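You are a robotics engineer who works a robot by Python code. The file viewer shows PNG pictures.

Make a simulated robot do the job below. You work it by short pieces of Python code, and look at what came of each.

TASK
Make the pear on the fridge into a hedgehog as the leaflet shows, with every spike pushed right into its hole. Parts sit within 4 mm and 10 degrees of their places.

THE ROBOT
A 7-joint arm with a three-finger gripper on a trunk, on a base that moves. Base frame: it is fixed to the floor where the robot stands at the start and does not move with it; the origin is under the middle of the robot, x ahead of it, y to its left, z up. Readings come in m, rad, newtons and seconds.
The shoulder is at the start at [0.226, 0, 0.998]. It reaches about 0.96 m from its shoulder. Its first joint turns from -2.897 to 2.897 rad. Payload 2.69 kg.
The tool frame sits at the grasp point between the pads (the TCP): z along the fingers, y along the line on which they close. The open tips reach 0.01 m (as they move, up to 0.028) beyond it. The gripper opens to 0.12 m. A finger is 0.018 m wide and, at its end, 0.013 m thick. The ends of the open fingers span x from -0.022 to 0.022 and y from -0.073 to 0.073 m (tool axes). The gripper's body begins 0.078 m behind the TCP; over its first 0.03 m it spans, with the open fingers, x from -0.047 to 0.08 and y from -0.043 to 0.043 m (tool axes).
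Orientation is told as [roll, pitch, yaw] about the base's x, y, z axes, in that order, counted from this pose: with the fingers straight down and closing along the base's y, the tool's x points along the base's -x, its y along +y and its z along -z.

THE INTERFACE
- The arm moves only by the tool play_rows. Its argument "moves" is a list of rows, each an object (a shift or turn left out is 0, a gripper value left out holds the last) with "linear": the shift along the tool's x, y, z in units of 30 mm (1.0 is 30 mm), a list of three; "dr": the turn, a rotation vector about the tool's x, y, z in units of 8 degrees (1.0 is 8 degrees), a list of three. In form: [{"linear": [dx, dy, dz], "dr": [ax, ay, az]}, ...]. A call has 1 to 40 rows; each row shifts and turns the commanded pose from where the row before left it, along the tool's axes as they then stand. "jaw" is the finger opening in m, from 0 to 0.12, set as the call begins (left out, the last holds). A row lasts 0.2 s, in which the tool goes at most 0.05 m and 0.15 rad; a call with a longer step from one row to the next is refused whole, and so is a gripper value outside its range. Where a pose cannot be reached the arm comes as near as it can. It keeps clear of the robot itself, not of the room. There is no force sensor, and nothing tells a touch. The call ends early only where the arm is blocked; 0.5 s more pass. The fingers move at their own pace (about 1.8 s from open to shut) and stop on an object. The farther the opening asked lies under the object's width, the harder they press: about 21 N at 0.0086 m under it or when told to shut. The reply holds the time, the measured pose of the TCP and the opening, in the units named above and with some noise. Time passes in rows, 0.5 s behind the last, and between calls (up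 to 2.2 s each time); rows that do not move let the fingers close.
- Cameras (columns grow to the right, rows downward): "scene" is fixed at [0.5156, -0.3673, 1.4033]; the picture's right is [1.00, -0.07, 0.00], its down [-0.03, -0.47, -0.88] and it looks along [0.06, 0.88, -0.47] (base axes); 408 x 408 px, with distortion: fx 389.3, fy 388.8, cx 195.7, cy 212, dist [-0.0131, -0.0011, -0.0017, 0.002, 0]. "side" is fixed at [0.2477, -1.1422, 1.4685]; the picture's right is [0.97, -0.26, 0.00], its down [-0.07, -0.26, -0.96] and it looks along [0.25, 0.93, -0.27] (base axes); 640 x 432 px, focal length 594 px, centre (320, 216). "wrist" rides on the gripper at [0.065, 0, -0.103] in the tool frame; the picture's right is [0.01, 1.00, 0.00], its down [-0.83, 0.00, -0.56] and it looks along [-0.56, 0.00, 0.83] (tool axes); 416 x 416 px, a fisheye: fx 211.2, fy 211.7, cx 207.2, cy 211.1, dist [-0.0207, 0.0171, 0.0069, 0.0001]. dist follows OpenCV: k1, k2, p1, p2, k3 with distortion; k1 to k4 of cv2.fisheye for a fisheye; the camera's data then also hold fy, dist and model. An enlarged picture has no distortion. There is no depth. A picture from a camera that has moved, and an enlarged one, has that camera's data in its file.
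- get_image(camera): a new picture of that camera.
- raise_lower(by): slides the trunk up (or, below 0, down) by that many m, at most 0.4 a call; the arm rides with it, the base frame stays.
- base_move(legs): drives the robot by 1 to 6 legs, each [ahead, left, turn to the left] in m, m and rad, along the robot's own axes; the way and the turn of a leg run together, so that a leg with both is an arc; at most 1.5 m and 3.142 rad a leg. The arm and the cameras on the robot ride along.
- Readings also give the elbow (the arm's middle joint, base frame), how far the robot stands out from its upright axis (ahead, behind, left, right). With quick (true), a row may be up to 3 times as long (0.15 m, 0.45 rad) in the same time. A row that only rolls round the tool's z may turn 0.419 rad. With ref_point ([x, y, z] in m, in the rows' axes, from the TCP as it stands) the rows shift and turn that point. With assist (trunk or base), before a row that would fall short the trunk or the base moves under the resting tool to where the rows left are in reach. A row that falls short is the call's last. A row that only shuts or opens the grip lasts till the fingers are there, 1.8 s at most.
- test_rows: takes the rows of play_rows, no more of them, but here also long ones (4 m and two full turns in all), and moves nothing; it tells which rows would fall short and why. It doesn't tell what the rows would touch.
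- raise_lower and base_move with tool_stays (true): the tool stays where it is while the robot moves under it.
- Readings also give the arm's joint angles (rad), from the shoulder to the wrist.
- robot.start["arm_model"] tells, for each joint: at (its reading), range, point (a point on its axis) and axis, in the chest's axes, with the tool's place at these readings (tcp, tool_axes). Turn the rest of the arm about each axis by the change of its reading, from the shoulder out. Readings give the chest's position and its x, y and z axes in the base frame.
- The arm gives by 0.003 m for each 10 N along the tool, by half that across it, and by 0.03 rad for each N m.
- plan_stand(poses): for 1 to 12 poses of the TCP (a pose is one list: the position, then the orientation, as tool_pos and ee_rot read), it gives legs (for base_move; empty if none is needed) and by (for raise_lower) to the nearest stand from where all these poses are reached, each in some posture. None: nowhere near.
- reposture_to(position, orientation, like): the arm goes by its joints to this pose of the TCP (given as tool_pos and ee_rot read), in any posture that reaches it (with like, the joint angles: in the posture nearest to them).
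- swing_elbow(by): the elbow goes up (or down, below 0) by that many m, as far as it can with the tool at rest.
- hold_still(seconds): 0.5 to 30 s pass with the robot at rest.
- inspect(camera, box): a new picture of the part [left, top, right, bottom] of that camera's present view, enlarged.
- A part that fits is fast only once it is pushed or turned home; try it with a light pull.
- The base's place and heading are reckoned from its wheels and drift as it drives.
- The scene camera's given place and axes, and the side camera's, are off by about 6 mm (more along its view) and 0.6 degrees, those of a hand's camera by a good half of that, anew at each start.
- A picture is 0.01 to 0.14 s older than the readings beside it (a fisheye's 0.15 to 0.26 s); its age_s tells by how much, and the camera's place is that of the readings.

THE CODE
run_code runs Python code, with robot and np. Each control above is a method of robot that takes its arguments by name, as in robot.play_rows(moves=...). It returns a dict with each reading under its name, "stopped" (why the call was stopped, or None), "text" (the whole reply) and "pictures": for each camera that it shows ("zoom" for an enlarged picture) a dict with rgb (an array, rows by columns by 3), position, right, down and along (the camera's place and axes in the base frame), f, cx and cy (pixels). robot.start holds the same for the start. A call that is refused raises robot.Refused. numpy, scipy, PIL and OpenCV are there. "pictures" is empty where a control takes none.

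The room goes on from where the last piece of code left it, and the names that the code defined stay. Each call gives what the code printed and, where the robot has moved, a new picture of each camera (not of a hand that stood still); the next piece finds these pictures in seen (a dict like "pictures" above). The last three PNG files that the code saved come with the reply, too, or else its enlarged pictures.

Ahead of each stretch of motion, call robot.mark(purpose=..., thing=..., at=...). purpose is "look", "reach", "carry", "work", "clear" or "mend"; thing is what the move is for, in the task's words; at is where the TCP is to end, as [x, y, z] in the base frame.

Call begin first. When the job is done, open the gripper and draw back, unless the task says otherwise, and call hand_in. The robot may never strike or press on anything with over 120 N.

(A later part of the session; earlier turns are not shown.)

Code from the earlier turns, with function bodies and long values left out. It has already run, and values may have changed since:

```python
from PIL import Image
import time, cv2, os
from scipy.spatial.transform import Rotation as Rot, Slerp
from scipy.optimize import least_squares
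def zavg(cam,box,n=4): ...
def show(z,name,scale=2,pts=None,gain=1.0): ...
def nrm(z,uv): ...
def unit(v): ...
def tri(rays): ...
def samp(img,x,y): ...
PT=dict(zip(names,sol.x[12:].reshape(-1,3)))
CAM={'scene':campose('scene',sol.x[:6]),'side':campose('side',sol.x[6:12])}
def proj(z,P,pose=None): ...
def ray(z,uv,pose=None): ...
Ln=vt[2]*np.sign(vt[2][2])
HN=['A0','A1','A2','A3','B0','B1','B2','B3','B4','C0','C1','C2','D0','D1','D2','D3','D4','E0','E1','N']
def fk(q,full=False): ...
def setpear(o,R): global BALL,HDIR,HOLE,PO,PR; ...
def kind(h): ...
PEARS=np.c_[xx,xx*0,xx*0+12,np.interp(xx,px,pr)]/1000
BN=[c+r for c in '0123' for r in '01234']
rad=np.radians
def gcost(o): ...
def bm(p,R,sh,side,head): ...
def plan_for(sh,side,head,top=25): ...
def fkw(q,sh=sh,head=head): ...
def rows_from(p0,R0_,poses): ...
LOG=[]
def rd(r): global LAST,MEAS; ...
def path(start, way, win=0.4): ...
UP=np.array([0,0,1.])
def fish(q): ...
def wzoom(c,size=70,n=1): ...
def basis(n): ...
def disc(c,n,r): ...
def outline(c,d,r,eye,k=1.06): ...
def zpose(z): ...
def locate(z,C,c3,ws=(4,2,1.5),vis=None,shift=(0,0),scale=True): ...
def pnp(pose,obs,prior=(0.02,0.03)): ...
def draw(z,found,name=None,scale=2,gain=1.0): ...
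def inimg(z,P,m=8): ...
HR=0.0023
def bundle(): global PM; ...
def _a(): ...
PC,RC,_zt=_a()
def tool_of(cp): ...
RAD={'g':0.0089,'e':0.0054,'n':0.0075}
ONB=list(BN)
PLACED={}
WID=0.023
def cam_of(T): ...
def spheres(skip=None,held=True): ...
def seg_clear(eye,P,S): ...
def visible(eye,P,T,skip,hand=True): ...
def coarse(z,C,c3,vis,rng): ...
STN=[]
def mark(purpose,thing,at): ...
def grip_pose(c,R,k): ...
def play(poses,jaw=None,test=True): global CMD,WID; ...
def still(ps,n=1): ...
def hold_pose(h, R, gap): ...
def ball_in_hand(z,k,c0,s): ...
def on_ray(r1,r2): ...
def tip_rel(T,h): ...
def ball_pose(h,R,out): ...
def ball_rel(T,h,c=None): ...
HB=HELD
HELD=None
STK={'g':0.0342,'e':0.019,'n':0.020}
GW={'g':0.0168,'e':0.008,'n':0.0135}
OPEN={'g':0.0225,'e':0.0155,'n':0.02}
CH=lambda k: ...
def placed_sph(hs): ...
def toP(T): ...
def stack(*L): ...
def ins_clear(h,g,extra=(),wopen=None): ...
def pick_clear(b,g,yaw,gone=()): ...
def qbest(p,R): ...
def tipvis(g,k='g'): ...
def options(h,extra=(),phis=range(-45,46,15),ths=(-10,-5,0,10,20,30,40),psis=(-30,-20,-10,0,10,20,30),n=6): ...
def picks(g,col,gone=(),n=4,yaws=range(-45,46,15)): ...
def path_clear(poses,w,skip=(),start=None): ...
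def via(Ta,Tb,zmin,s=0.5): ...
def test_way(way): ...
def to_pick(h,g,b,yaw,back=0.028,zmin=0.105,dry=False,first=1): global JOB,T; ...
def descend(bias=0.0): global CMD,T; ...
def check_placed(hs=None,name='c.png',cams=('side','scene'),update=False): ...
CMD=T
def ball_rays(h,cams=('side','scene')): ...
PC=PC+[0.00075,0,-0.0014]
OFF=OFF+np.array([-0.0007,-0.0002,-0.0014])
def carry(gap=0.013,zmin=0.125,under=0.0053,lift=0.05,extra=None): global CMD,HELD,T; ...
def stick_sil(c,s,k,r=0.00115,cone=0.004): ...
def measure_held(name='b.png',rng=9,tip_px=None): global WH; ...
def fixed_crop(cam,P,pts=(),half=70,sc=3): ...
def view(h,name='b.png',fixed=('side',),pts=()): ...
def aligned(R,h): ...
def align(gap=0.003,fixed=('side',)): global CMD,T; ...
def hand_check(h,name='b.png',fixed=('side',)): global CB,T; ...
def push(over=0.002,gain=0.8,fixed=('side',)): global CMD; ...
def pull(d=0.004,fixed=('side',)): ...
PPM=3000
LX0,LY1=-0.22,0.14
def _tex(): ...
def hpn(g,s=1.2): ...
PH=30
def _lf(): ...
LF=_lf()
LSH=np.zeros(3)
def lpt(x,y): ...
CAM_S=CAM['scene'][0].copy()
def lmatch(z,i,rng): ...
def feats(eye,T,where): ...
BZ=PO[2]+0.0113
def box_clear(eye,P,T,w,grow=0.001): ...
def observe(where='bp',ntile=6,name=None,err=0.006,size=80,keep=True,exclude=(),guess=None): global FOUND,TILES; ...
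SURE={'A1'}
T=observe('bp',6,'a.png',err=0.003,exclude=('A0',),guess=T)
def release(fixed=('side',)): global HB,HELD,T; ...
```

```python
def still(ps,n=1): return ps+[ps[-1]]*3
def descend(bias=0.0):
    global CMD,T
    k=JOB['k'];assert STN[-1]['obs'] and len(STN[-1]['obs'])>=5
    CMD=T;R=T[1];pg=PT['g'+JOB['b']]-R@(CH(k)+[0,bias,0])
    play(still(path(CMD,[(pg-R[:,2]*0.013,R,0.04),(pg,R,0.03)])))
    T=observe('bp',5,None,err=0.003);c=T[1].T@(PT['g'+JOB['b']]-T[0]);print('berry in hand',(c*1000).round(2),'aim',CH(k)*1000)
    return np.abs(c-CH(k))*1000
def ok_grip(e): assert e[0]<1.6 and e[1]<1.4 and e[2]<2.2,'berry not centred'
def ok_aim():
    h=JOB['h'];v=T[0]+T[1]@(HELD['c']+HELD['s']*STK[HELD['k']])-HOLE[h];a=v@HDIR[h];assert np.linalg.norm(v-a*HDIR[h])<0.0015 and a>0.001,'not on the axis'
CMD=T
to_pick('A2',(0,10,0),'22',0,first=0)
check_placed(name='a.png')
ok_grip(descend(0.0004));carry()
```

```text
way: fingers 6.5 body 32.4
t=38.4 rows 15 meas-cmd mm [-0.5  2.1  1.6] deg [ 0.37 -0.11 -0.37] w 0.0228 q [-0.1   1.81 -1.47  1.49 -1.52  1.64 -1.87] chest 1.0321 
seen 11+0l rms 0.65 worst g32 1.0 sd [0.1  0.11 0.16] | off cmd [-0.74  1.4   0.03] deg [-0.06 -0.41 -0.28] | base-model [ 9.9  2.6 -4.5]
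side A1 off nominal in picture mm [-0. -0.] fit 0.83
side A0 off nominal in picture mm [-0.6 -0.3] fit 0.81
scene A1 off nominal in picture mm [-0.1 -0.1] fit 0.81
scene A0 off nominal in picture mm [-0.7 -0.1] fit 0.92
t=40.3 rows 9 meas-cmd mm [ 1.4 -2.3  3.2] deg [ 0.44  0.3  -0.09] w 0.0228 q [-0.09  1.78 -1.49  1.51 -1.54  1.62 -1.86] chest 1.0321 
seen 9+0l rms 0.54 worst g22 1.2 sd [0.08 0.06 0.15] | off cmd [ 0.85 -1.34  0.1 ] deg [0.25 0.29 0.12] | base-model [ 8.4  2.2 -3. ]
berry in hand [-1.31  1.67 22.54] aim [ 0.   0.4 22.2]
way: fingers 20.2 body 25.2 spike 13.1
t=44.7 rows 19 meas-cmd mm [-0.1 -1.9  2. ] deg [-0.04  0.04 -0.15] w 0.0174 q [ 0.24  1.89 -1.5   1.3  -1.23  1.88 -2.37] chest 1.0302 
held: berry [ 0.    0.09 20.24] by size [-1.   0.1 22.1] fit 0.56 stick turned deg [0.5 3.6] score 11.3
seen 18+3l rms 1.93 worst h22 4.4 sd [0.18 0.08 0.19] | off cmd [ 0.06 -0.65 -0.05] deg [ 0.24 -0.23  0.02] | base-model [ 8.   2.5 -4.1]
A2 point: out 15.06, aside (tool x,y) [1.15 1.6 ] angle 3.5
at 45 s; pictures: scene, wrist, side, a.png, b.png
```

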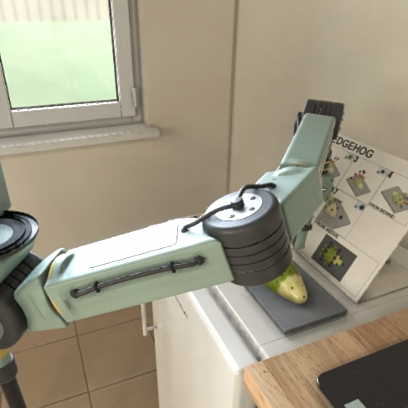

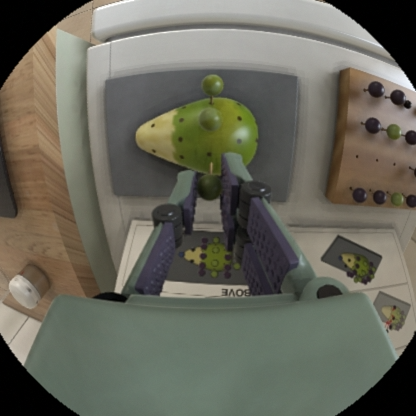

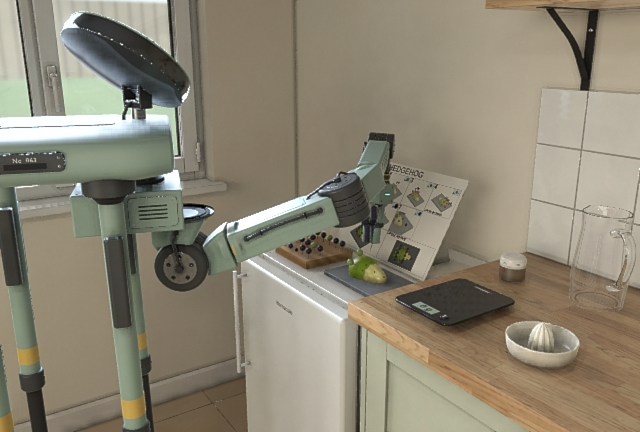

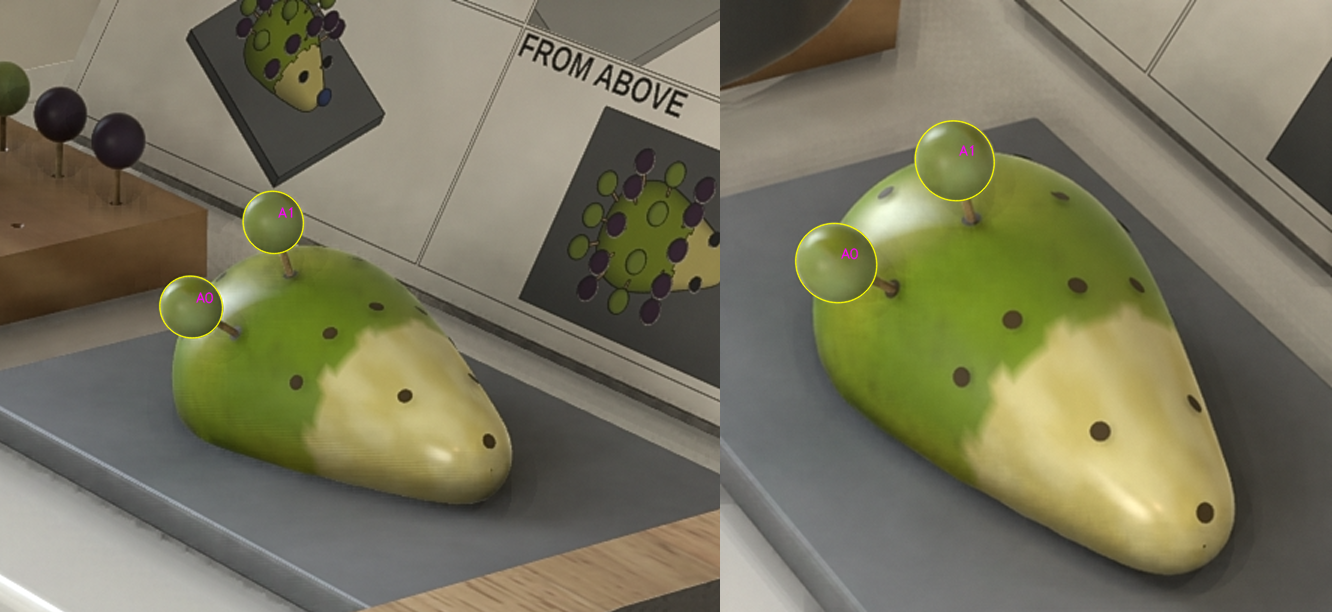

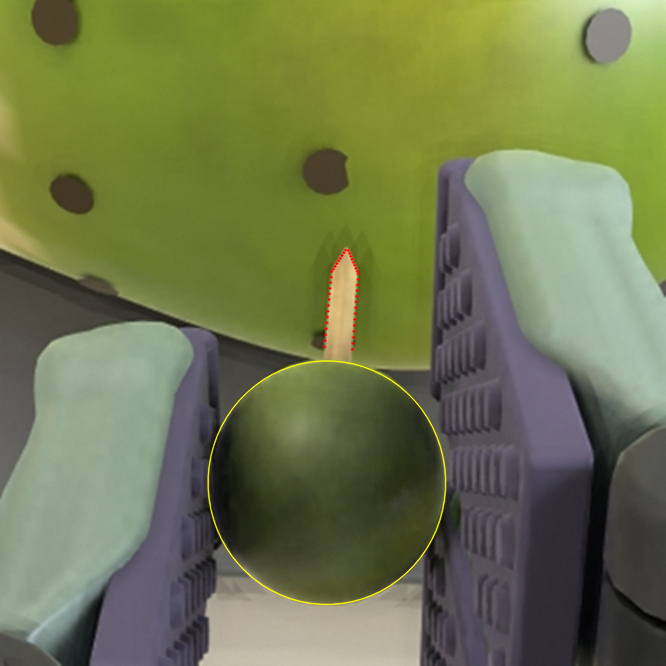

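```python
def fpos(n): return PT[n] if n[0]=='g' else np.r_[PT['g'+n[1:]][:2],BZ] if n[0]=='h' else PLACED[n[1:]] if n[0]=='p' else lpt(*LF[int(n[1:])][:2]) if n[0]=='l' else HOLE[n]
def resid():
    print('; '.join('%s %s'%(n,((f['uv']-proj(z,fpos(n)))*np.linalg.norm(fpos(n)-z['pose'][0])/z['f']*1000).round(1)) for n,z,f in FOUND))
resid()
def board_shift():
    z=zavg('side',[262,213,369,285],2);eye=CAM['side'][0];o=[]
    for b in ONB:
        c=PT['g'+b];C=outline(c,UP,RAD[kind(b)],eye,1.05);v=visible(eye,C,None,'g'+b,hand=False)
        if v.mean()<0.5: continue
        f=locate(z,C,c,vis=v,shift=coarse(z,C,c,v,8)[0])
        if f and f['inl']>0.5: o.append('%s %s'%(b,(f['shift']*np.linalg.norm(c-eye)/z['f']*1000).round(1)))
    print('side:',' '.join(o));return z
z=board_shift();show(z,'a.png',1.2);
```

```text
h20 [ 1.2 -0.1]; h21 [ 1.3 -0.1]; h22 [ 1.4 -0.3]; g30 [-0.2  0.1]; g31 [-0.5  0.1]; g32 [-0.5 -0. ]; pA0 [ 0.1 -0.5]; pA1 [-0.  -0.2]; A2 [ 0.1 -0.1]; B1 [-0.1  0. ]; B2 [ 0.1 -0.1]; C1 [-0.1  0. ]; D0 [-0.   0.1]; D1 [ 0. -0.]; D2 [ 0. -0.]; D3 [-0.  0.]; E0 [0.  0.1]; E1 [-0.1  0. ]; l45 [0.4 0.9]; l67 [0.4 0.9]; l94 [-0.3  1.1]
Traceback (most recent call last):
  File "code52", line 14, in <module>
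    z=board_shift();show(z,'a.png',1.2);
  File "code52", line 9, in board_shift
    c=PT['g'+b];C=outline(c,UP,RAD[kind(b)],eye,1.05);v=visible(eye,C,None,'g'+b,hand=False)
                                                        ~~~~~~~^^^^^^^^^^^^^^^^^^^^^^^^^^^^^
  File "code29", line 21, in visible
    c=T[0]+T[1]@HELD['c'];s=T[1]@HELD['s'];k=HELD['k'];S=np.vstack([S,np.r_[c,RAD[k]+0.0015]]+[np.r_[c+s*u,0.002] for u in np.arange(RAD[k],STK[k],0.002)])
      ~^^^
TypeError: 'NoneType' object is not subscriptable
at 45 s; pictures: 364_zoom.png, 365_zoom.png
```

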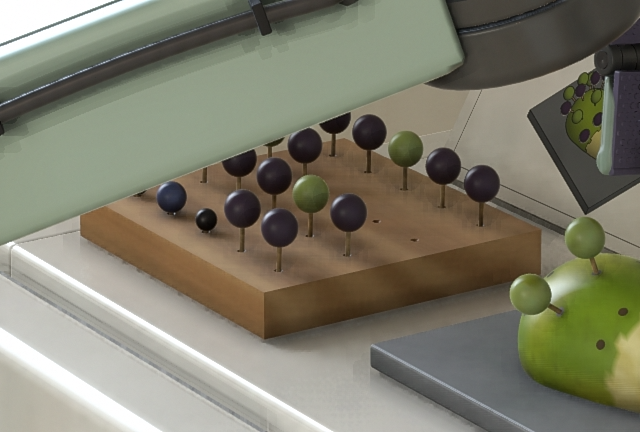

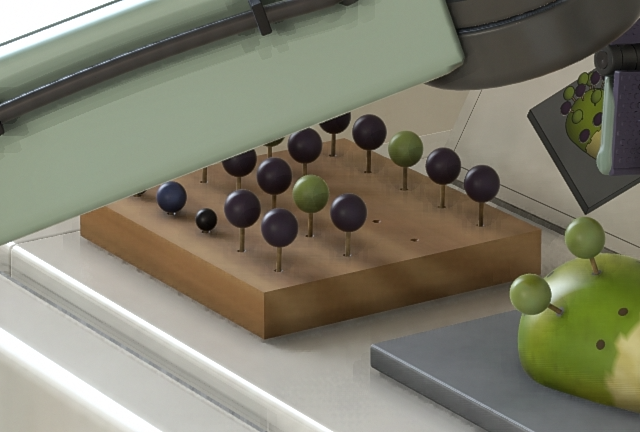

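```python
def visible(eye,P,T,skip,hand=True):
    S=spheres(skip);pe=np.c_[PEARS[::3,:3]@PR.T+PO,PEARS[::3,3]-0.0015];S=np.vstack([S,pe])
    if HELD is not None and hand:
        c=T[0]+T[1]@HELD['c'];s=T[1]@HELD['s'];k=HELD['k'];S=np.vstack([S,np.r_[c,RAD[k]+0.0015]]+[np.r_[c+s*u,0.002] for u in np.arange(RAD[k],STK[k],0.002)])
    v=seg_clear(eye,P,S)
    return v&box_clear(eye,P,T,WID) if hand else v
z=board_shift()
for hn in('h20','h21','h22'):
    rs=[(s['cp'][0],unit(s['cp'][1]@np.r_[o[1],1])) for s in STN if 'obs' in s for o in s['obs'] if o[0]==hn]
    c=fpos(hn);C=disc(c,UP,0.0019);f=locate(z,C,c,shift=coarse(z,C,c,np.ones(72,bool),5)[0],ws=(1.5,1.25));rs.append(ray(z,f['uv']))
    p,e=tri(rs);print(hn,(p-c)@PR*1000,np.round(np.array(e)*1000,2))
show(np.hstack([t['rgb'] for t in TILES if any(zz is t and n[0] in'hl' for n,zz,f in FOUND)]),'a.png',1);
```

```text
side: 00 [0.  0.1] 01 [-0.   0.1] 02 [ 0.1 -0. ] 03 [ 0. -0.] 04 [5.3 4.5] 10 [0.1 0.1] 11 [ 0. -0.] 12 [0.  0.1] 13 [0.1 0. ] 14 [2.  3.9] 23 [0. 0.] 30 [0. 0.] 31 [0. 0.] 32 [0. 0.] 33 [ 0.1 -0. ]
h20 [-0.4734 -0.5621  0.8032] [0.07 0.17 0.43 0.47]
h21 [-0.1658 -0.4964  0.8706] [0.1  0.13 0.32 0.34]
h22 [ 0.1802 -1.0246  2.0949] [1.11 1.11]
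at 45 s; pictures: a.png
```

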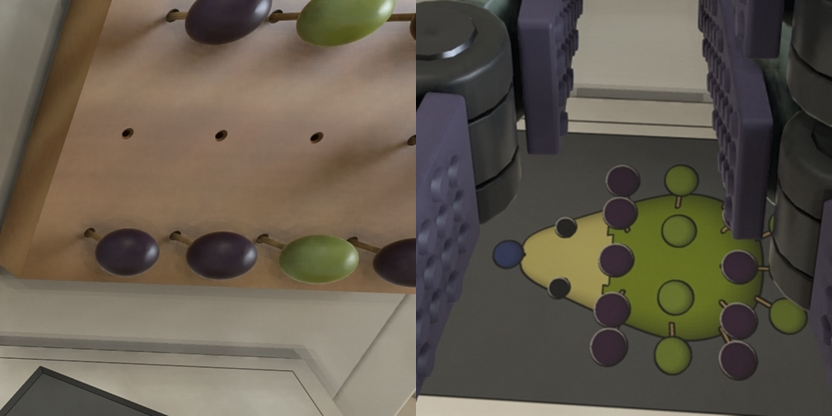

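```python
HOFF=np.array([-0.0003,-0.0005,0.00085])@PR.T
def fpos(n): return PT[n] if n[0]=='g' else np.r_[PT['g'+n[1:]][:2],BZ]+HOFF if n[0]=='h' else PLACED[n[1:]] if n[0]=='p' else lpt(*LF[int(n[1:])][:2]) if n[0]=='l' else HOLE[n]
def feats(eye,T,where):
    F={}
    for b in BN:
        if b in ONB: F['g'+b]=(PT['g'+b],outline(PT['g'+b],UP,RAD[kind(b)],eye,1.05))
        else:
            c=fpos('h'+b)
            if unit(eye-c)[2]>0.6: F['h'+b]=(c,disc(c,UP,0.0018))
    for h in HN:
        if h in PLACED: F['p'+h]=(PLACED[h],outline(PLACED[h],HDIR[h],RAD[kind(h)],eye,1.05))
        elif unit(eye-HOLE[h])@HDIR[h]>0.33: F[h]=(HOLE[h],disc(HOLE[h],HDIR[h],HR))
    sq=np.array([(a,b) for a in np.linspace(-1,1,5) for b in np.linspace(-1,1,5)])*PH
    for i,(x,y,_) in enumerate(LF):
        c=lpt(x,y)
        if unit(eye-c)@Ln>0.3: F['l%d'%i]=(c,lpt(x+sq[:,0],y+sq[:,1]))
    out={}
    for n,(c,C) in F.items():
        v=visible(eye,C,T,n)
        if v.mean()>(0.99 if n[0] in'lh' else 0.7 if n in HN else 0.55): out[n]=(c,C,v)
    return out
FIXOBS={}
def check_placed(hs=None,name='c.png',cams=('side','scene'),quiet=False):
    ims=[]
    for cam in cams:
        z=zavg(cam,{'side':[316,228,423,300],'scene':[248,236,320,308]}[cam],1);eye=CAM[cam][0];F={};o=[]
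        for h in hs or PLACED:
            C=outline(PLACED[h],HDIR[h],RAD[kind(h)],eye,1.05);v=visible(eye,C,None,'p'+h,hand=False)
            if v.mean()<0.45: continue
            f=locate(z,C,PLACED[h],ws=(3,2,1.5),vis=v,shift=coarse(z,C,PLACED[h],v,7)[0])
            if f is None or f['inl']<0.75*v.mean() or abs(f['grow'])>0.8: continue
            F[h]=f;d=np.linalg.norm(PLACED[h]-eye)/z['f']*1000;o.append('%s %s'%(h,((f['uv']-proj(z,BALL[h]))*d).round(1)));FIXOBS[cam,h]=(nrm(z,f['uv']),0.3/f['inl']/z['f'])
        print(cam,'off nominal:',' '.join(o));im=draw(z,F,None,1.1);ims.append(im[:448,90:620] if cam=='side' else im[:448])
    if name: Image.fromarray(np.hstack(ims)).save(name)
def refine(last=24):
    global LSH,HOFF
    st=[s for s in STN if 'obs' in s and len(s['obs'])>=6][-last:];ph=list(PLACED);ob=[(i,)+o for i,s in enumerate(st) for o in s['obs'] if o[0][0]!='p' or o[0][1:] in PLACED]
    ns=len(st);cp0=np.array([s['cp'][0] for s in st]+[CAM['side'][0],CAM['scene'][0]]);cr0=np.array([s['cp'][1] for s in st]+[CAM['side'][1],CAM['scene'][1]])
    ob+=[(ns+(c=='scene'),'p'+h,xy,sg) for (c,h),(xy,sg) in FIXOBS.items()]
    ci=np.array([o[0] for o in ob]);P0=np.array([fpos(o[1]) for o in ob]);XY=np.array([o[2] for o in ob]);SG=np.array([o[3] for o in ob]);B=np.zeros((len(ob),3,6+3*len(ph)))
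    for j,o in enumerate(ob):
        n=o[1]
        if n[0]=='l':
            x,y,_=LF[int(n[1:])];d=unit(P0[j]-CAM_S);B[j,:,:3]=np.outer(d/(d@Ln),[1,LX0+x/PPM,LY1-y/PPM])
        elif n[0]=='h': B[j,:,3:6]=np.eye(3)
        elif n[0]=='p': i=6+3*ph.index(n[1:]);B[j,:,i:i+3]=np.eye(3)
    pr=np.r_[0.002,0.01,0.01,[0.001]*3,[0.001]*(3*len(ph))];d0=np.r_[np.zeros(6),np.array([PLACED[h]-BALL[h] for h in ph]).ravel()]
    def f(x):
        c=np.vstack([x[:6*ns].reshape(-1,6),np.zeros((2,6))]);y=x[6*ns:];q=np.einsum('ni,nij->nj',P0+B@y-(cp0+c[:,:3])[ci],(cr0@Rot.from_rotvec(c[:,3:]).as_matrix())[ci])
        return np.r_[((q[:,:2]/q[:,2:]-XY)/SG[:,None]).ravel(),(y+d0)/pr]
    s=least_squares(f,np.zeros(6*ns+B.shape[2]),loss='cauchy',f_scale=1.5,x_scale=0.001);y=s.x[6*ns:];LSH=LSH+y[:3];HOFF=HOFF+y[3:6];sd=np.sqrt(np.diag(np.linalg.inv(s.jac.T@s.jac)))[6*ns:];o=[]
    for i,h in enumerate(ph):
        PLACED[h]=PLACED[h]+y[6+3*i:9+3*i];v=PLACED[h]-BALL[h];a=v@HDIR[h];e=np.linalg.norm(sd[6+3*i:9+3*i])
        if e<0.0004: SURE.add(h)
        o.append('%s out %.1f aside %.1f (sd %.1f)'%(h,a*1e3,np.linalg.norm(v-a*HDIR[h])*1e3,e*1e3))
    print('rms %.2f'%np.sqrt(np.mean(s.fun**2)),'leaflet',(LSH*1000).round(2),'holes',(HOFF@PR*1000).round(2),'|','; '.join(o))
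check_placed(name=None,cams=('side',));refine()
def measure_held(name='b.png',rng=9,tip_px=None):
    global WH
    k=HELD['k'];I=(np.zeros(3),np.eye(3));u=fish((HELD['c']+HELD['s']*STK[k]*0.5-PC)@RC);z=wzoom(u,70,2);z['pose']=(PC,RC);WH=z
    cs,c0,f=ball_in_hand(z,k,HELD['c'],HELD['s']);d=unit(cs-PC);cg=PC+d*((HELD['cg']-PC)@d);c=0.8*cg+0.2*cs
    s0=HELD['s0'];a=unit(np.cross([0,1,0],s0));b=np.cross(s0,a)
    g=cv2.GaussianBlur(z['rgb'],(0,0),1.0);gx,gy=cv2.Sobel(g,cv2.CV_32F,1,0)/8,cv2.Sobel(g,cv2.CV_32F,0,1)/8
    def geo(x):
        s=unit(s0+a*x[0]+b*x[1]);P,cn=stick_sil(c,s,k);v=seg_clear(PC,P,np.array([np.r_[c,RAD[k]+0.0006]]))&box_clear(PC,P,I,WID,0.0003)
        uv=proj(z,P).reshape(2,-1,2);t=np.zeros_like(uv);t[:,:24]=(uv[:,23]-uv[:,0])[:,None];t[:,24:]=(uv[:,-1]-uv[:,24])[:,None];n=unit(np.stack([t[...,1],-t[...,0]],-1)).reshape(-1,2)
        return s,uv.reshape(-1,2),n,v,cn
    def score(x):
        s,uv,n,v,cn=geo(x)
        if (v&cn).sum()<6: return 0
        X=samp(gx,*uv.T);Y=samp(gy,*uv.T);e=np.sqrt(np.maximum(np.linalg.norm(X*n[:,:1]+Y*n[:,1:],axis=1)-np.linalg.norm(X*n[:,1:]-Y*n[:,:1],axis=1),0))
        return e[v&cn].mean()+(e[v&~cn].mean() if (v&~cn).any() else 0)
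    if tip_px is None:
        G=[(i,j) for i in rad(np.arange(-rng,rng+.1,0.5)) for j in rad(np.arange(-rng,rng+.1,0.5))];x=np.array(max(G,key=score))
        G=[x+(i,j) for i in rad(np.arange(-.5,.51,0.1)) for j in rad(np.arange(-.5,.51,0.1))];x=max(G,key=score)
    else: x=least_squares(lambda x:proj(z,c+geo(x)[0]*STK[k])-tip_px,[0,0]).x
    s,uv,n,v,cn=geo(x);HELD['score']=score(x);print('held: berry',(c*1000).round(2),'by grip',(cg*1000).round(1),'by size',(cs*1000).round(1),'w',WID,'stick turned deg',np.degrees(x).round(1),'score %.1f'%HELD['score'])
    HELD['c'],HELD['s']=c,s;im=draw(z,{'':f},None,1.2,1.3)
    for q in uv[v]: cv2.circle(im,tuple(np.round((q*1.2-0.5)*16).astype(int)),10,(255,0,0),-1,cv2.LINE_AA,4)
    Image.fromarray(im).save(name)
def hand_check(h,name='b.png',fixed=('side',)):
    global T,CB
    T=observe('bp',5,None,err=0.004,exclude=(h,));z=view(h,name,fixed);c,c0,f=ball_in_hand(z,HELD['k'],HELD['c'],HELD['s']);d=unit(c-PC);CB=on_ray((PC,d),(HELD['c'],HELD['s']));print('in hand',(CB*1000).round(2),'was',(HELD['c']*1000).round(2));ball_rel(T,h,CB)
def carry(gap=0.013,zmin=0.125,under=0.0053,lift=0.05,extra=None):
    global CMD,T,HELD
    k,h,b=JOB['k'],JOB['h'],JOB['b'];CMD=T;cg=T[1].T@(PT['g'+b]-T[0]);cg[1]=CH(k)[1];s0=T[1].T@-UP
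    HELD=dict(k=k,b=b,c=cg,cg=cg,s=s0,s0=s0);ONB.remove(b);Ri=JOB['Ri'];p0,R=CMD
    P=(hold_pose(h,Ri,gap),Ri);Q=(P[0]+HDIR[h]*0.016,Ri);U=(p0+UP*lift,R)
    way=[(p0+UP*0.016,R,0.04),U+(0.15,)]+[via(U,Q,zmin,s)+(0.22,) for s in(extra or(0.55,))]+[Q+(0.18,),P+(0.05,)]
    ps=[CMD]*2+still(path(CMD,way));cl=path_clear(ps,GW[k]);print('way: fingers %.1f body %.1f spike %.1f'%(cl[10:,0].min(),cl[:,1].min(),cl[12:,2].min()))
    if not(cl[10:,0].min()>2 and cl[:,1].min()>8 and cl[12:,2].min()>4): ONB.append(b);HELD=None;raise RuntimeError('way too tight '+str(cl.round(0).tolist()))
    mark('carry',JOB['name'],ball_pose(h,Ri,0));play([CMD]+ps,jaw=GW[k]-under)
    assert WID>GW[k]-0.002,'nothing held?'
    measure_held();T=observe('bp',5,None);tip_rel(T,h)
HELD['cg']=np.array([-0.00131,0.0004,0.02254]);HELD['s0']=STN[-2]['T'][1].T@-UP
measure_held();T=observe('bp',5,None,guess=T);tip_rel(T,'A2');resid()
```

```text
side off nominal: A1 [-0.  -0.1] A0 [-0.6 -0.4]
rms 0.32 leaflet [-0.11 -2.43  2.18] holes [-0.31 -0.54  0.98] | A1 out 0.1 aside 0.1 (sd 0.3); A0 out 0.7 aside 0.2 (sd 0.6)
held: berry [-1.17  0.11 22.45] by grip [-1.2  0.1 22.6] by size [-0.9  0.1 21.9] w 0.0174 stick turned deg [1.4 3.6] score 11.6
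seen 17+3l rms 0.50 worst E1 1.1 sd [0.11 0.08 0.15] | off cmd [ 0.15 -0.31 -0.13] deg [-0.14 -0.11  0.05] | base-model [ 7.5  2.4 -4. ]
A2 point: out 13.14, aside (tool x,y) [-0.01  1.58] angle 4.0
h20 [0.2 0. ]; h21 [0.1 0.1]; h22 [ 0.  -0.1]; g30 [-0. -0.]; g31 [-0.1  0. ]; pA0 [-0.  -0.2]; pA1 [ 0.  -0.1]; A2 [0.1 0. ]; B1 [-0.  0.]; B2 [0.1 0. ]; C1 [-0. -0.]; D0 [-0.  0.]; D1 [-0. -0.]; D2 [-0.  0.]; D3 [-0. -0.]; E0 [0.  0.1]; E1 [ 0.  -0.1]; l45 [0.1 0.1]; l67 [0.1 0.1]; l94 [0.  0.4]
at 45 s; pictures: b.png
```

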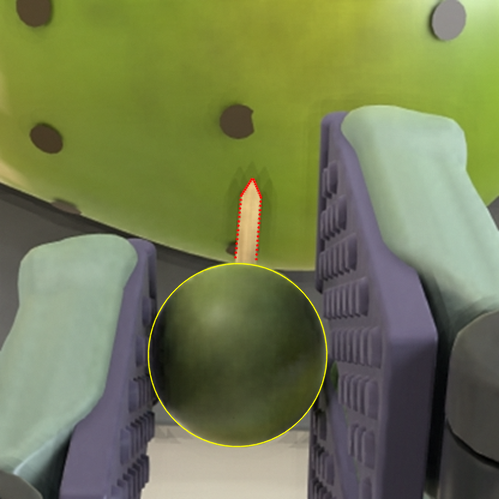

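```python
def pull(d=0.004,fixed=('side',)):
    h=JOB['h'];play(still(path(CMD,[(CMD[0]+HDIR[h]*d,CMD[1],0.02)],0.2)));hand_check(h,'c.png',fixed)
def depth(): return (T[0]+T[1]@CB-BALL[JOB['h']])@HDIR[JOB['h']]*1000
def short(): return ((T[0]+T[1]@CB)-(CMD[0]+CMD[1]@CB))@HDIR[JOB['h']]*1000
def seat(over=0.0025,net=0.002):
    ok_aim();push(over);print('arm short of its aim by %.1f'%short());assert -2<depth()<1.3,'not home'
    pull(max(short(),0.8)/1000+net);print('arm short of its aim by %.1f'%short());assert depth()<1.5,'came out'
align();os.replace('b.png','a.png');seat();release()
```

```text
t=46.6 rows 9 meas-cmd mm [2.2 0.9 3.2] deg [-0.06  0.1   0.1 ] w 0.0174 q [ 0.24  1.9  -1.52  1.35 -1.27  1.87 -2.36] chest 1.0302 
seen 17+2l rms 0.57 worst E0 1.0 sd [0.1  0.07 0.14] | off cmd [ 0.01  1.99 -0.09] deg [-0.25 -0.13  0.28] | base-model [ 8.7  0.3 -2.8]
A2 point: out 3.53, aside (tool x,y) [-1.76 -0.15] angle 0.3
Traceback (most recent call last):
  File "code55", line 9, in <module>
    align();os.replace('b.png','a.png');seat();release()
                                        ~~~~^^
  File "code55", line 7, in seat
    ok_aim();push(over);print('arm short of its aim by %.1f'%short());assert -2<depth()<1.3,'not home'
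    ~~~~~~^^
  File "code51", line 12, in ok_aim
    h=JOB['h'];v=T[0]+T[1]@(HELD['c']+HELD['s']*STK[HELD['k']])-HOLE[h];a=v@HDIR[h];assert np.linalg.norm(v-a*HDIR[h])<0.0015 and a>0.001,'not on the axis'
                                                                                           ^^^^^^^^^^^^^^^^^^^^^^^^^^^^^^^^^^^^^^^^^^^^^^
AssertionError: not on the axis
at 47 s; pictures: scene, wrist, side, a.png
```

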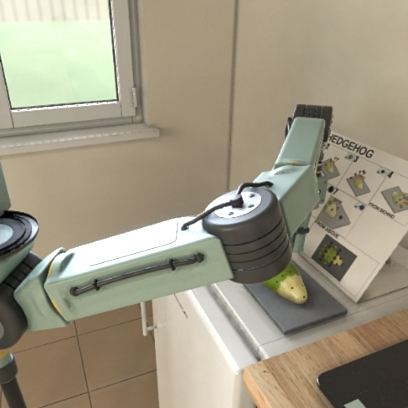

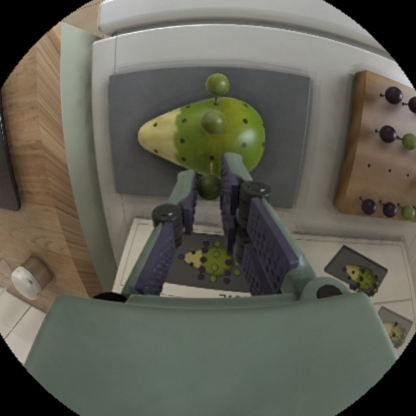

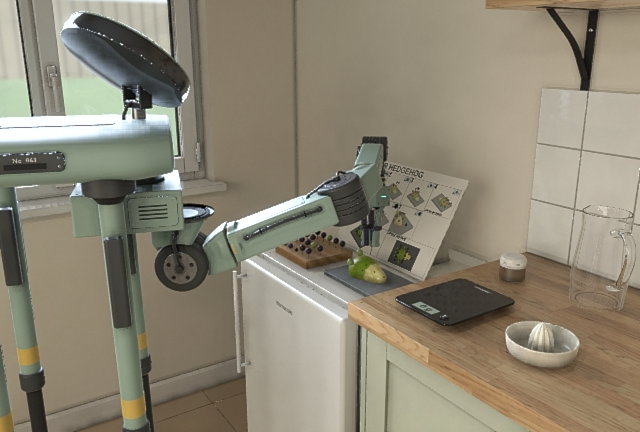

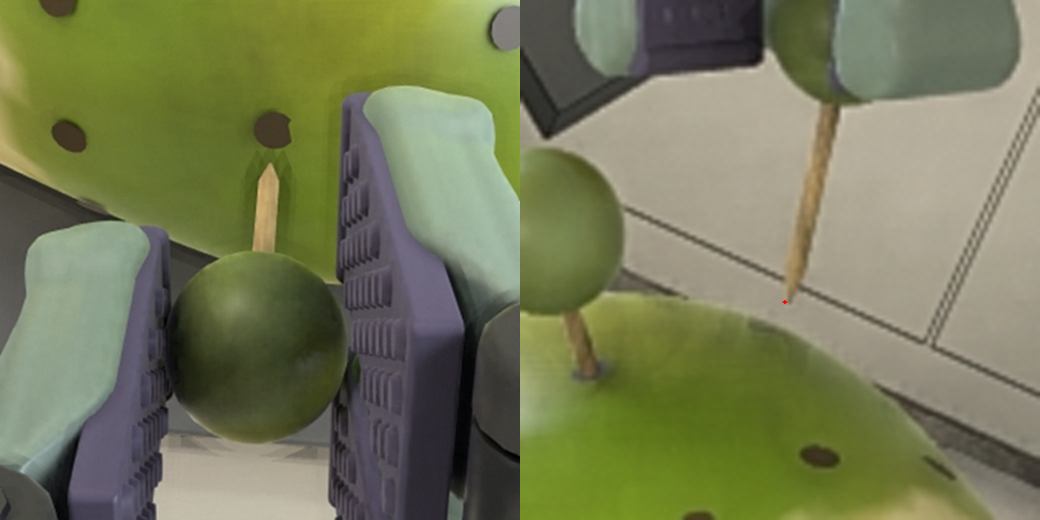

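```python
def aside():
    h=JOB['h'];v=T[0]+T[1]@(HELD['c']+HELD['s']*STK[HELD['k']])-HOLE[h];a=v@HDIR[h];return a,np.linalg.norm(v-a*HDIR[h])
def nudge(gap=0.001,gain=0.85):
    global CMD,T
    h=JOB['h'];R=T[1];g0=aside()[0];e=(T[0]-hold_pose(h,R,g0))*(1-gain);CMD=T
    play(still(path(CMD,[(hold_pose(h,R,gap)+e,R,0.01)],0.2)));T=observe('bp',5,None,err=0.003);tip_rel(T,h)
def ok_aim(): a,l=aside();assert l<0.0013 and a>-0.002,'not on the axis'
nudge();seat();release()
```

```text
t=47.9 rows 6 meas-cmd mm [ 0.4 -1.1  3.1] deg [ 0.19  0.23 -0.18] w 0.0174 q [ 0.24  1.9  -1.52  1.36 -1.27  1.86 -2.35] chest 1.0302 
seen 16+2l rms 0.50 worst B0 1.0 sd [0.1  0.07 0.14] | off cmd [-0.47 -0.06  0.42] deg [ 0.01  0.04 -0.02] | base-model [ 8.4  1.6 -3.4]
A2 point: out 1.42, aside (tool x,y) [-0.09  0.44] angle 0.3
t=50.0 rows 10 meas-cmd mm [ 2.4 -0.8  4.9] deg [ 0.3  -0.03 -0.08] w 0.0174 q [ 0.26  1.88 -1.53  1.41 -1.28  1.84 -2.33] chest 1.0302 
seen 14+2l rms 0.65 worst E1 1.7 sd [0.07 0.06 0.14] | off cmd [-0.51  0.64  2.22] deg [ 0.26 -0.27  0.01] | base-model [ 8.8 -0.5 -3.4]
in hand [-1.13  0.21 22.64] was [-1.17  0.11 22.45]
A2 berry: out of place -0.35, aside (tool x,y) [0.07 0.52]
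arm short of its aim by 2.3
t=51.3 rows 6 meas-cmd mm [ 0.9 -2.1  2. ] deg [ 0.06  0.36 -0.07] w 0.0174 q [ 0.26  1.88 -1.53  1.41 -1.28  1.84 -2.33] chest 1.0302 
seen 14+2l rms 0.67 worst E1 1.6 sd [0.08 0.06 0.14] | off cmd [-0.2  -0.67 -0.34] deg [-0.    0.03  0.04] | base-model [ 8.1  1.3 -3.7]
in hand [-1.13  0.26 22.68] was [-1.17  0.11 22.45]
A2 berry: out of place 1.08, aside (tool x,y) [0.49 0.45]
arm short of its aim by -0.5
t=52.3 rows 3 meas-cmd mm [ 1.2 -2.1  2.8] deg [ 0.06  0.36 -0.07] w 0.0218 q [ 0.26  1.88 -1.53  1.4  -1.27  1.84 -2.33] chest 1.0302 
seen 14+2l rms 0.62 worst E1 1.5 sd [0.08 0.06 0.14] | off cmd [-0.2  -0.61  0.94] deg [0.02 0.05 0.03] | base-model [ 8.1  1.  -4.2]
hand sprang out 1.23 mm, aside [ 0.34 -0.1 ] | berry if on axis: out of place 1.04, miss 0.06 moved in picture [-0.32 -0.39 -0.16]
at 52 s; pictures: scene, wrist, side, b.png, c.png
```

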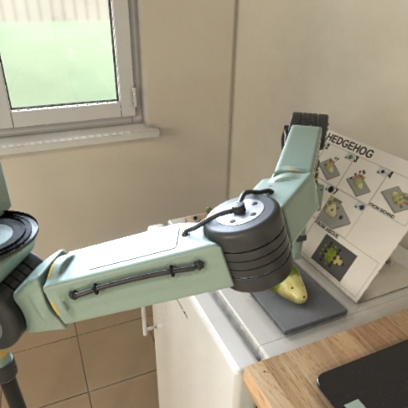

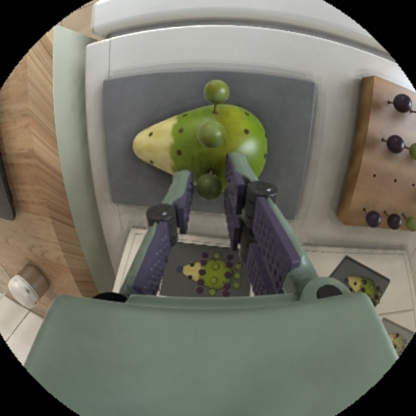

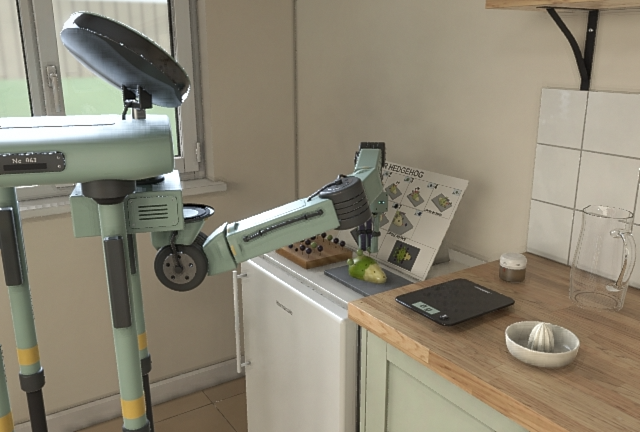

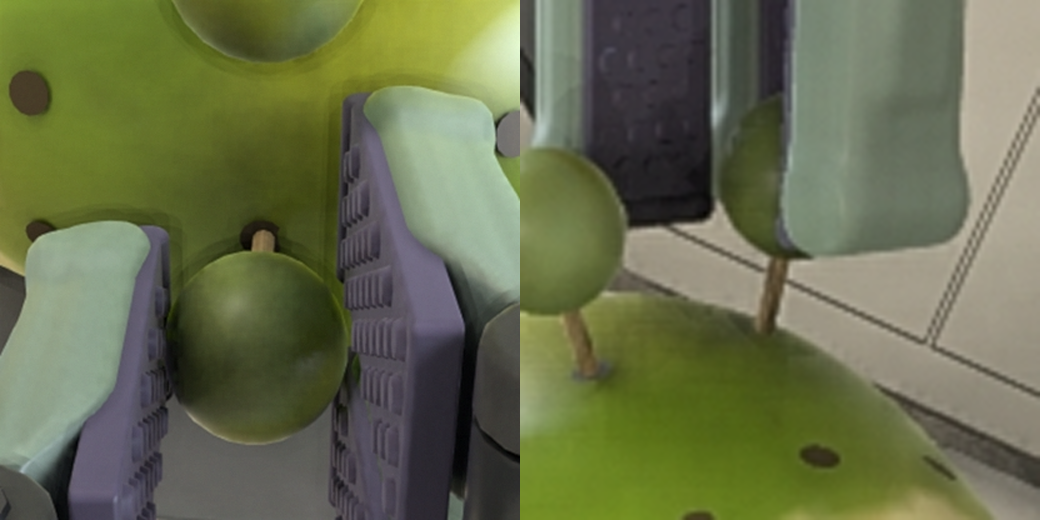

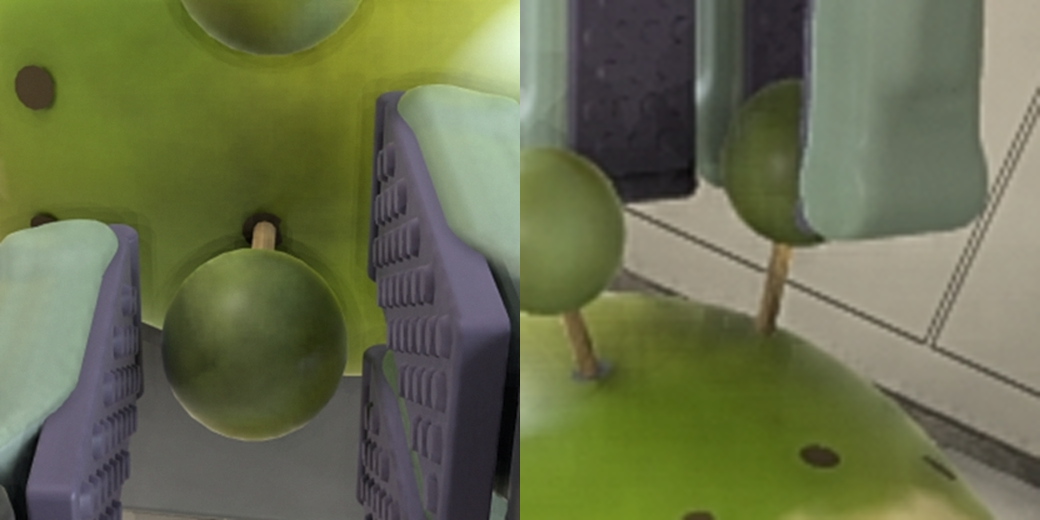

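```python
def _a(h):
    z=zavg('side',[316,228,423,300],3);eye=CAM['side'][0];C=outline(PLACED[h],HDIR[h],RAD['g'],eye,1.05);v=visible(eye,C,T,'p'+h)
    f=locate(z,C,PLACED[h],ws=(3,2,1.5),vis=v,scale=False);r=ray(z,f['uv']);pa=on_ray((HOLE[h],HDIR[h]),r);print(h,v.mean(),f['inl'],'on axis: out',(pa-BALL[h])@HDIR[h]*1000,'miss',np.linalg.norm(np.cross(pa-r[0],r[1]))*1000)
    return z,f
z,f=_a('A2');_a('A1');_a('A0')
ss=[l for l in LOG[-4:]]
for l in ss: print(l['time'],l['joint angles'],l['tool_pos'])
Js=[fk(np.array(l['joint angles']))[0] for l in ss];print([round(float((a-Js[0])@HDIR['A2']*1000),2) for a in Js])
show(draw(z,{'A2':f},None,1)[60:260,120:360],'a.png',3);
```

```text
A2 0.5555555555555556 0.3611111111111111 on axis: out 1.356020632441594 miss 0.05079754431003094
A1 1.0 0.7638888888888888 on axis: out 0.12462355968738002 miss 0.09149356013183797
A0 1.0 0.8194444444444444 on axis: out 0.9081198734506478 miss 0.017399383485856814
47.9 [0.243, 1.901, -1.524, 1.36, -1.269, 1.862, -2.351] [0.7805, 0.3093, 0.968]
50.0 [0.264, 1.883, -1.531, 1.41, -1.281, 1.838, -2.327] [0.7762, 0.3043, 0.9527]
51.3 [0.264, 1.885, -1.527, 1.407, -1.276, 1.841, -2.33] [0.7756, 0.306, 0.9539]
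52.3 [0.264, 1.885, -1.527, 1.403, -1.274, 1.843, -2.332] [0.7757, 0.3057, 0.9547]
[0.0, -16.55, -14.23, -13.79]
at 52 s; pictures: a.png
```

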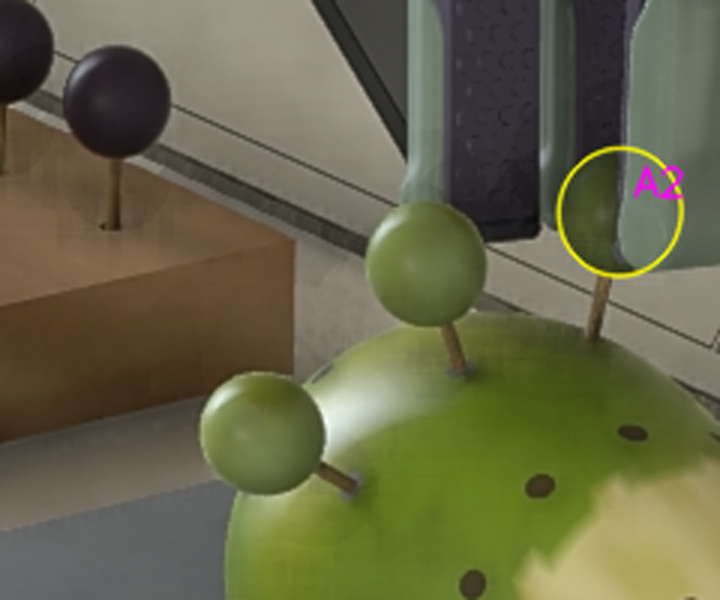

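```python
def side_depth(h,hand=True,cam='side'):
    z=zavg(cam,{'side':[316,228,423,300],'scene':[248,236,320,308]}[cam],2);eye=CAM[cam][0];c=PLACED.get(h,BALL[h]) if HELD is None else T[0]+T[1]@CB;C=outline(c,HDIR[h],RAD[kind(h)],eye,1.05)
    v=seg_clear(eye,C,spheres('p'+h))&box_clear(eye,C,T,WID)
    f=locate(z,C,c,ws=(3,2,1.5),vis=v,scale=False)
    if f is None: print('hidden');return
    r=ray(z,f['uv']);pa=on_ray((HOLE[h],HDIR[h]),r);print(' ',cam,h,'out %.2f miss %.2f fit %.2f of %.2f'%((pa-BALL[h])@HDIR[h]*1000,np.linalg.norm(np.cross(pa-r[0],r[1]))*1000,f['inl'],v.mean()))
h='A2';cb=T[1].T@(BALL[h]+HDIR[h]*0.0013-T[0]);print(cb*1000)
HELD=dict(HB,c=cb);PLACED.pop(h);CMD=T
mark('work','green spike',CMD[0]-HDIR[h]*0.0014)
play([CMD]*3+still(path(CMD,[(CMD[0]-HDIR[h]*0.0045,CMD[1],0.015)],0.2)),jaw=0.0115);hand_check(h);side_depth(h);s1=short();print('short',s1)
play(still(path(CMD,[(CMD[0]+HDIR[h]*(s1-0.5)/1000,CMD[1],0.015)],0.2)));hand_check(h);side_depth(h);print('short',short())
```

```text
[-1.7559 -0.0326 23.8642]
t=54.7 rows 9 meas-cmd mm [ 0.8 -0.1  4.7] deg [ 0.22  0.2  -0.14] w 0.0175 q [ 0.26  1.88 -1.53  1.41 -1.28  1.84 -2.33] chest 1.0303 
seen 14+2l rms 0.65 worst E1 1.6 sd [0.08 0.07 0.14] | off cmd [-0.15  1.06  2.43] deg [ 0.09 -0.09 -0.  ] | base-model [ 8.3  1.5 -3.8]
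in hand [-1.74  0.18 23.99] was [-1.76 -0.03 23.86]
A2 berry: out of place -0.69, aside (tool x,y) [-0.26  0.16]
  side A2 out -0.47 miss 0.09 fit 0.36 of 0.51
short 2.649645387518265
t=55.8 rows 5 meas-cmd mm [ 0.9 -0.8  2.7] deg [ 0.22  0.2  -0.14] w 0.0175 q [ 0.26  1.88 -1.53  1.41 -1.28  1.84 -2.33] chest 1.0302 
seen 14+2l rms 0.61 worst E1 1.4 sd [0.08 0.06 0.14] | off cmd [0.07 0.4  0.32] deg [ 0.06 -0.06 -0.01] | base-model [ 8.3  1.6 -3.7]
in hand [-1.74  0.19 23.99] was [-1.76 -0.03 23.86]
A2 berry: out of place -0.77, aside (tool x,y) [-0.28  0.11]
  side A2 out -0.47 miss 0.11 fit 0.36 of 0.51
short 0.42453080704533036
at 56 s; pictures: scene, wrist, side, b.png
```

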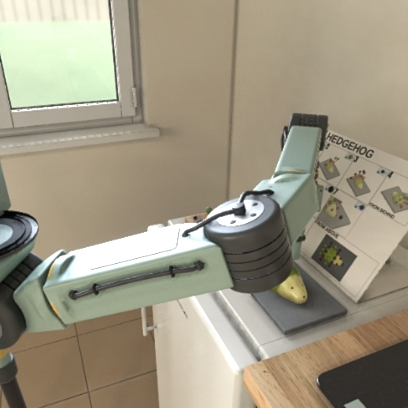

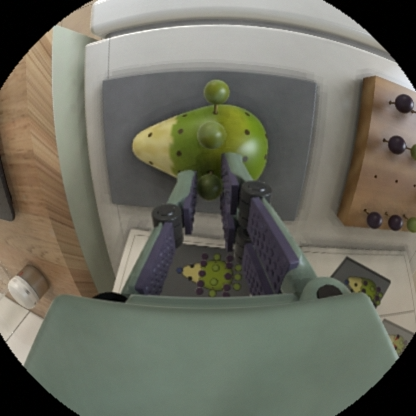

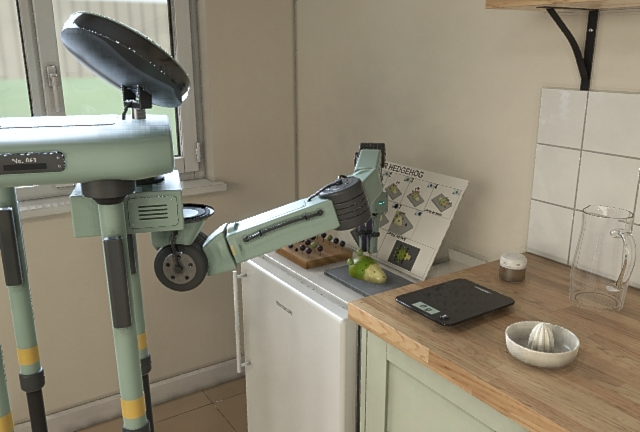

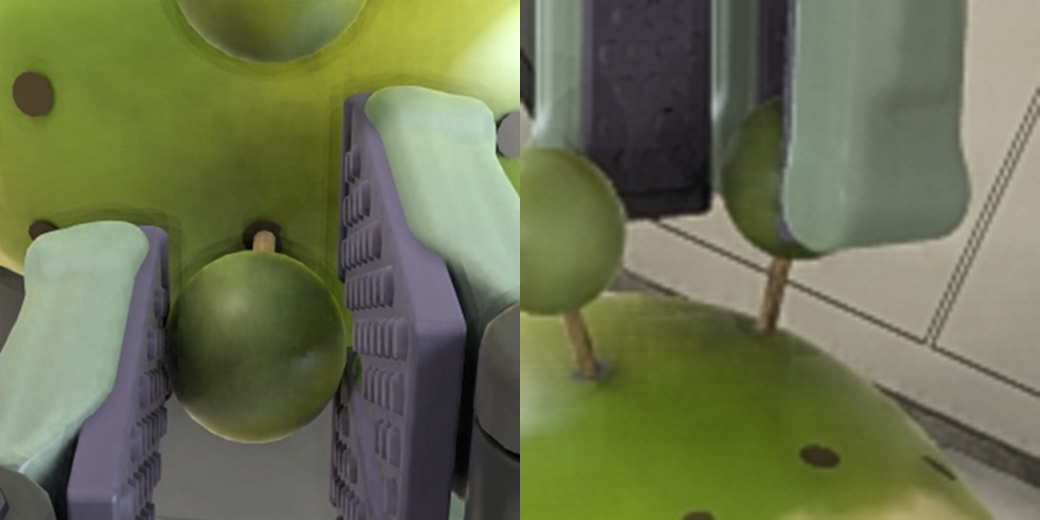

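```python
release();side_depth('A2')
```

```text
t=56.8 rows 3 meas-cmd mm [ 1.4 -1.7  2.3] deg [ 0.22  0.2  -0.14] w 0.0225 q [ 0.27  1.88 -1.53  1.41 -1.28  1.84 -2.33] chest 1.0302 
seen 14+2l rms 0.64 worst E1 1.6 sd [0.08 0.06 0.14] | off cmd [-0.31 -0.55 -0.75] deg [ 0.06 -0.05 -0.  ] | base-model [ 8.6  0.8 -3. ]
hand sprang out -1.28 mm, aside [0.55 0.47] | berry if on axis: out of place -0.37, miss 0.10 moved in picture [-0.03 -0.04 -0.02]
  side A2 out -0.18 miss 0.12 fit 0.38 of 0.49
at 57 s; pictures: scene, wrist, side, c.png
```

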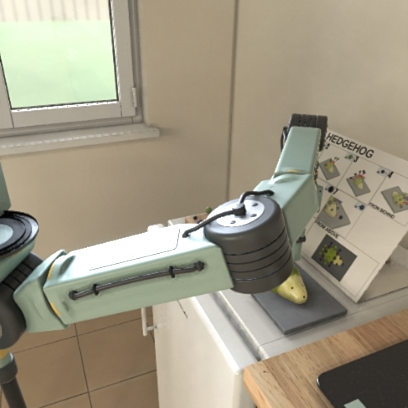

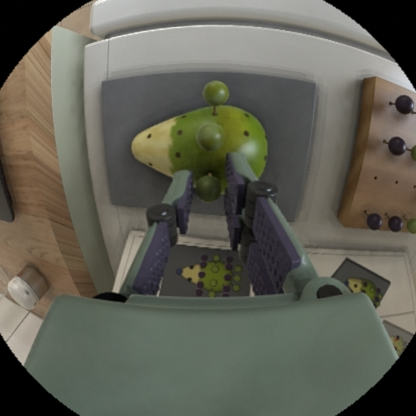

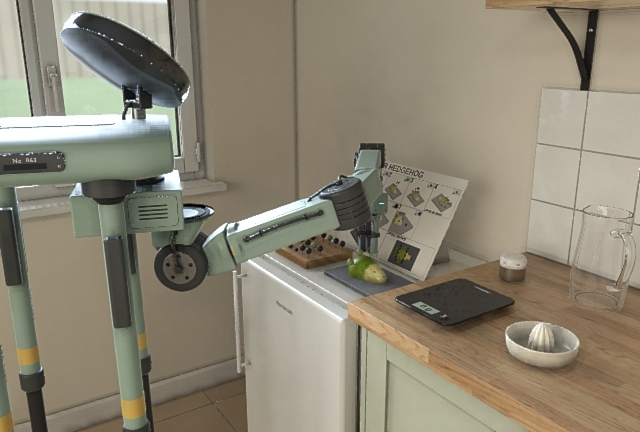

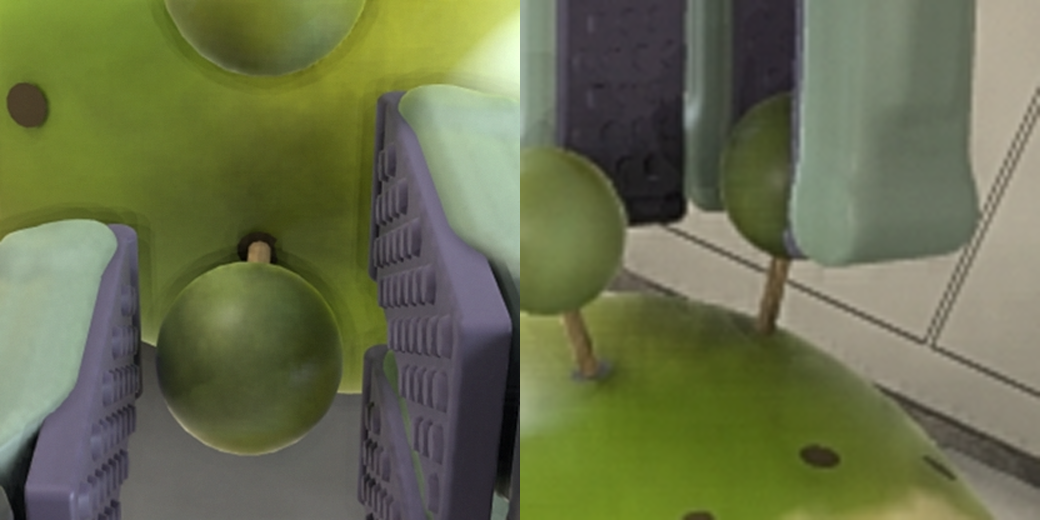

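```python
def seat(over=0.0022,net=0.0008):
    ok_aim();push(over);print('arm short of its aim by %.1f'%short());assert -2<depth()<0.9,'not home'
    pull(max(short(),0.8)/1000+net);print('arm short of its aim by %.1f'%short());assert depth()<1.0,'came out'
o=options('A3',n=8,psis=(-20,-10,0,10))
for g in([x[1] for x in o[:5]]): print(g);picks(g,'G',n=2,yaws=range(-60,61,15))
```

```text
A3 (0, 30, -20) cost 0.55 fingers 5.7 open 6.6 body 25 joint 0.15 tip 22 [ 0.1  1.9 -2.   0.9 -0.6  1.8 -2.6]
A3 (15, 30, -20) cost 0.59 fingers 5.5 open 6.6 body 27 joint 0.18 tip 22 [ 0.1  1.9 -1.9  1.  -0.8  1.8 -2.3]
A3 (30, 30, -20) cost 0.64 fingers 5.0 open 6.3 body 24 joint 0.17 tip 22 [ 0.1  1.9 -1.9  1.  -1.   1.8 -2.1]
A3 (45, 30, -20) cost 0.71 fingers 4.6 open 6.0 body 21 joint 0.14 tip 22 [-0.   2.  -2.   1.  -1.   1.8 -1.9]
A3 (0, 30, -10) cost 0.76 fingers 4.4 open 5.8 body 25 joint 0.09 tip 22 [-0.   2.  -2.1  0.8 -0.7  1.8 -2.7]
A3 (15, 30, -10) cost 0.92 fingers 3.7 open 5.2 body 28 joint 0.09 tip 22 [-0.   2.  -2.1  0.9 -0.8  1.8 -2.4]
A3 (0, 40, -20) cost 1.36 fingers 2.8 open 4.7 body 19 joint 0.28 tip 23 [ 0.3  1.8 -1.6  1.2 -1.   1.7 -2.4]
A3 (15, 40, -20) cost 1.76 fingers 2.2 open 4.1 body 21 joint 0.24 tip 23 [ 0.2  1.9 -1.7  1.2 -1.1  1.7 -2.2]
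(0, 30, -20)
  pick 14 60 fingers 6.9 body 26 joint 0.19
  pick 14 45 fingers 3.7 body 27 joint 0.25
(15, 30, -20)
  pick 14 60 fingers 6.9 body 26 joint 0.19
  pick 14 45 fingers 3.7 body 27 joint 0.25
(30, 30, -20)
  pick 14 60 fingers 6.9 body 26 joint 0.19
  pick 14 45 fingers 3.7 body 27 joint 0.25
(45, 30, -20)
  pick 14 60 fingers 6.9 body 26 joint 0.19
  pick 14 45 fingers 3.7 body 27 joint 0.25
(0, 30, -10)
  pick 14 60 fingers 5.1 body 32 joint 0.16
  pick 14 45 fingers 4.1 body 32 joint 0.20
at 57 s; pictures: none, as the robot has not moved
```

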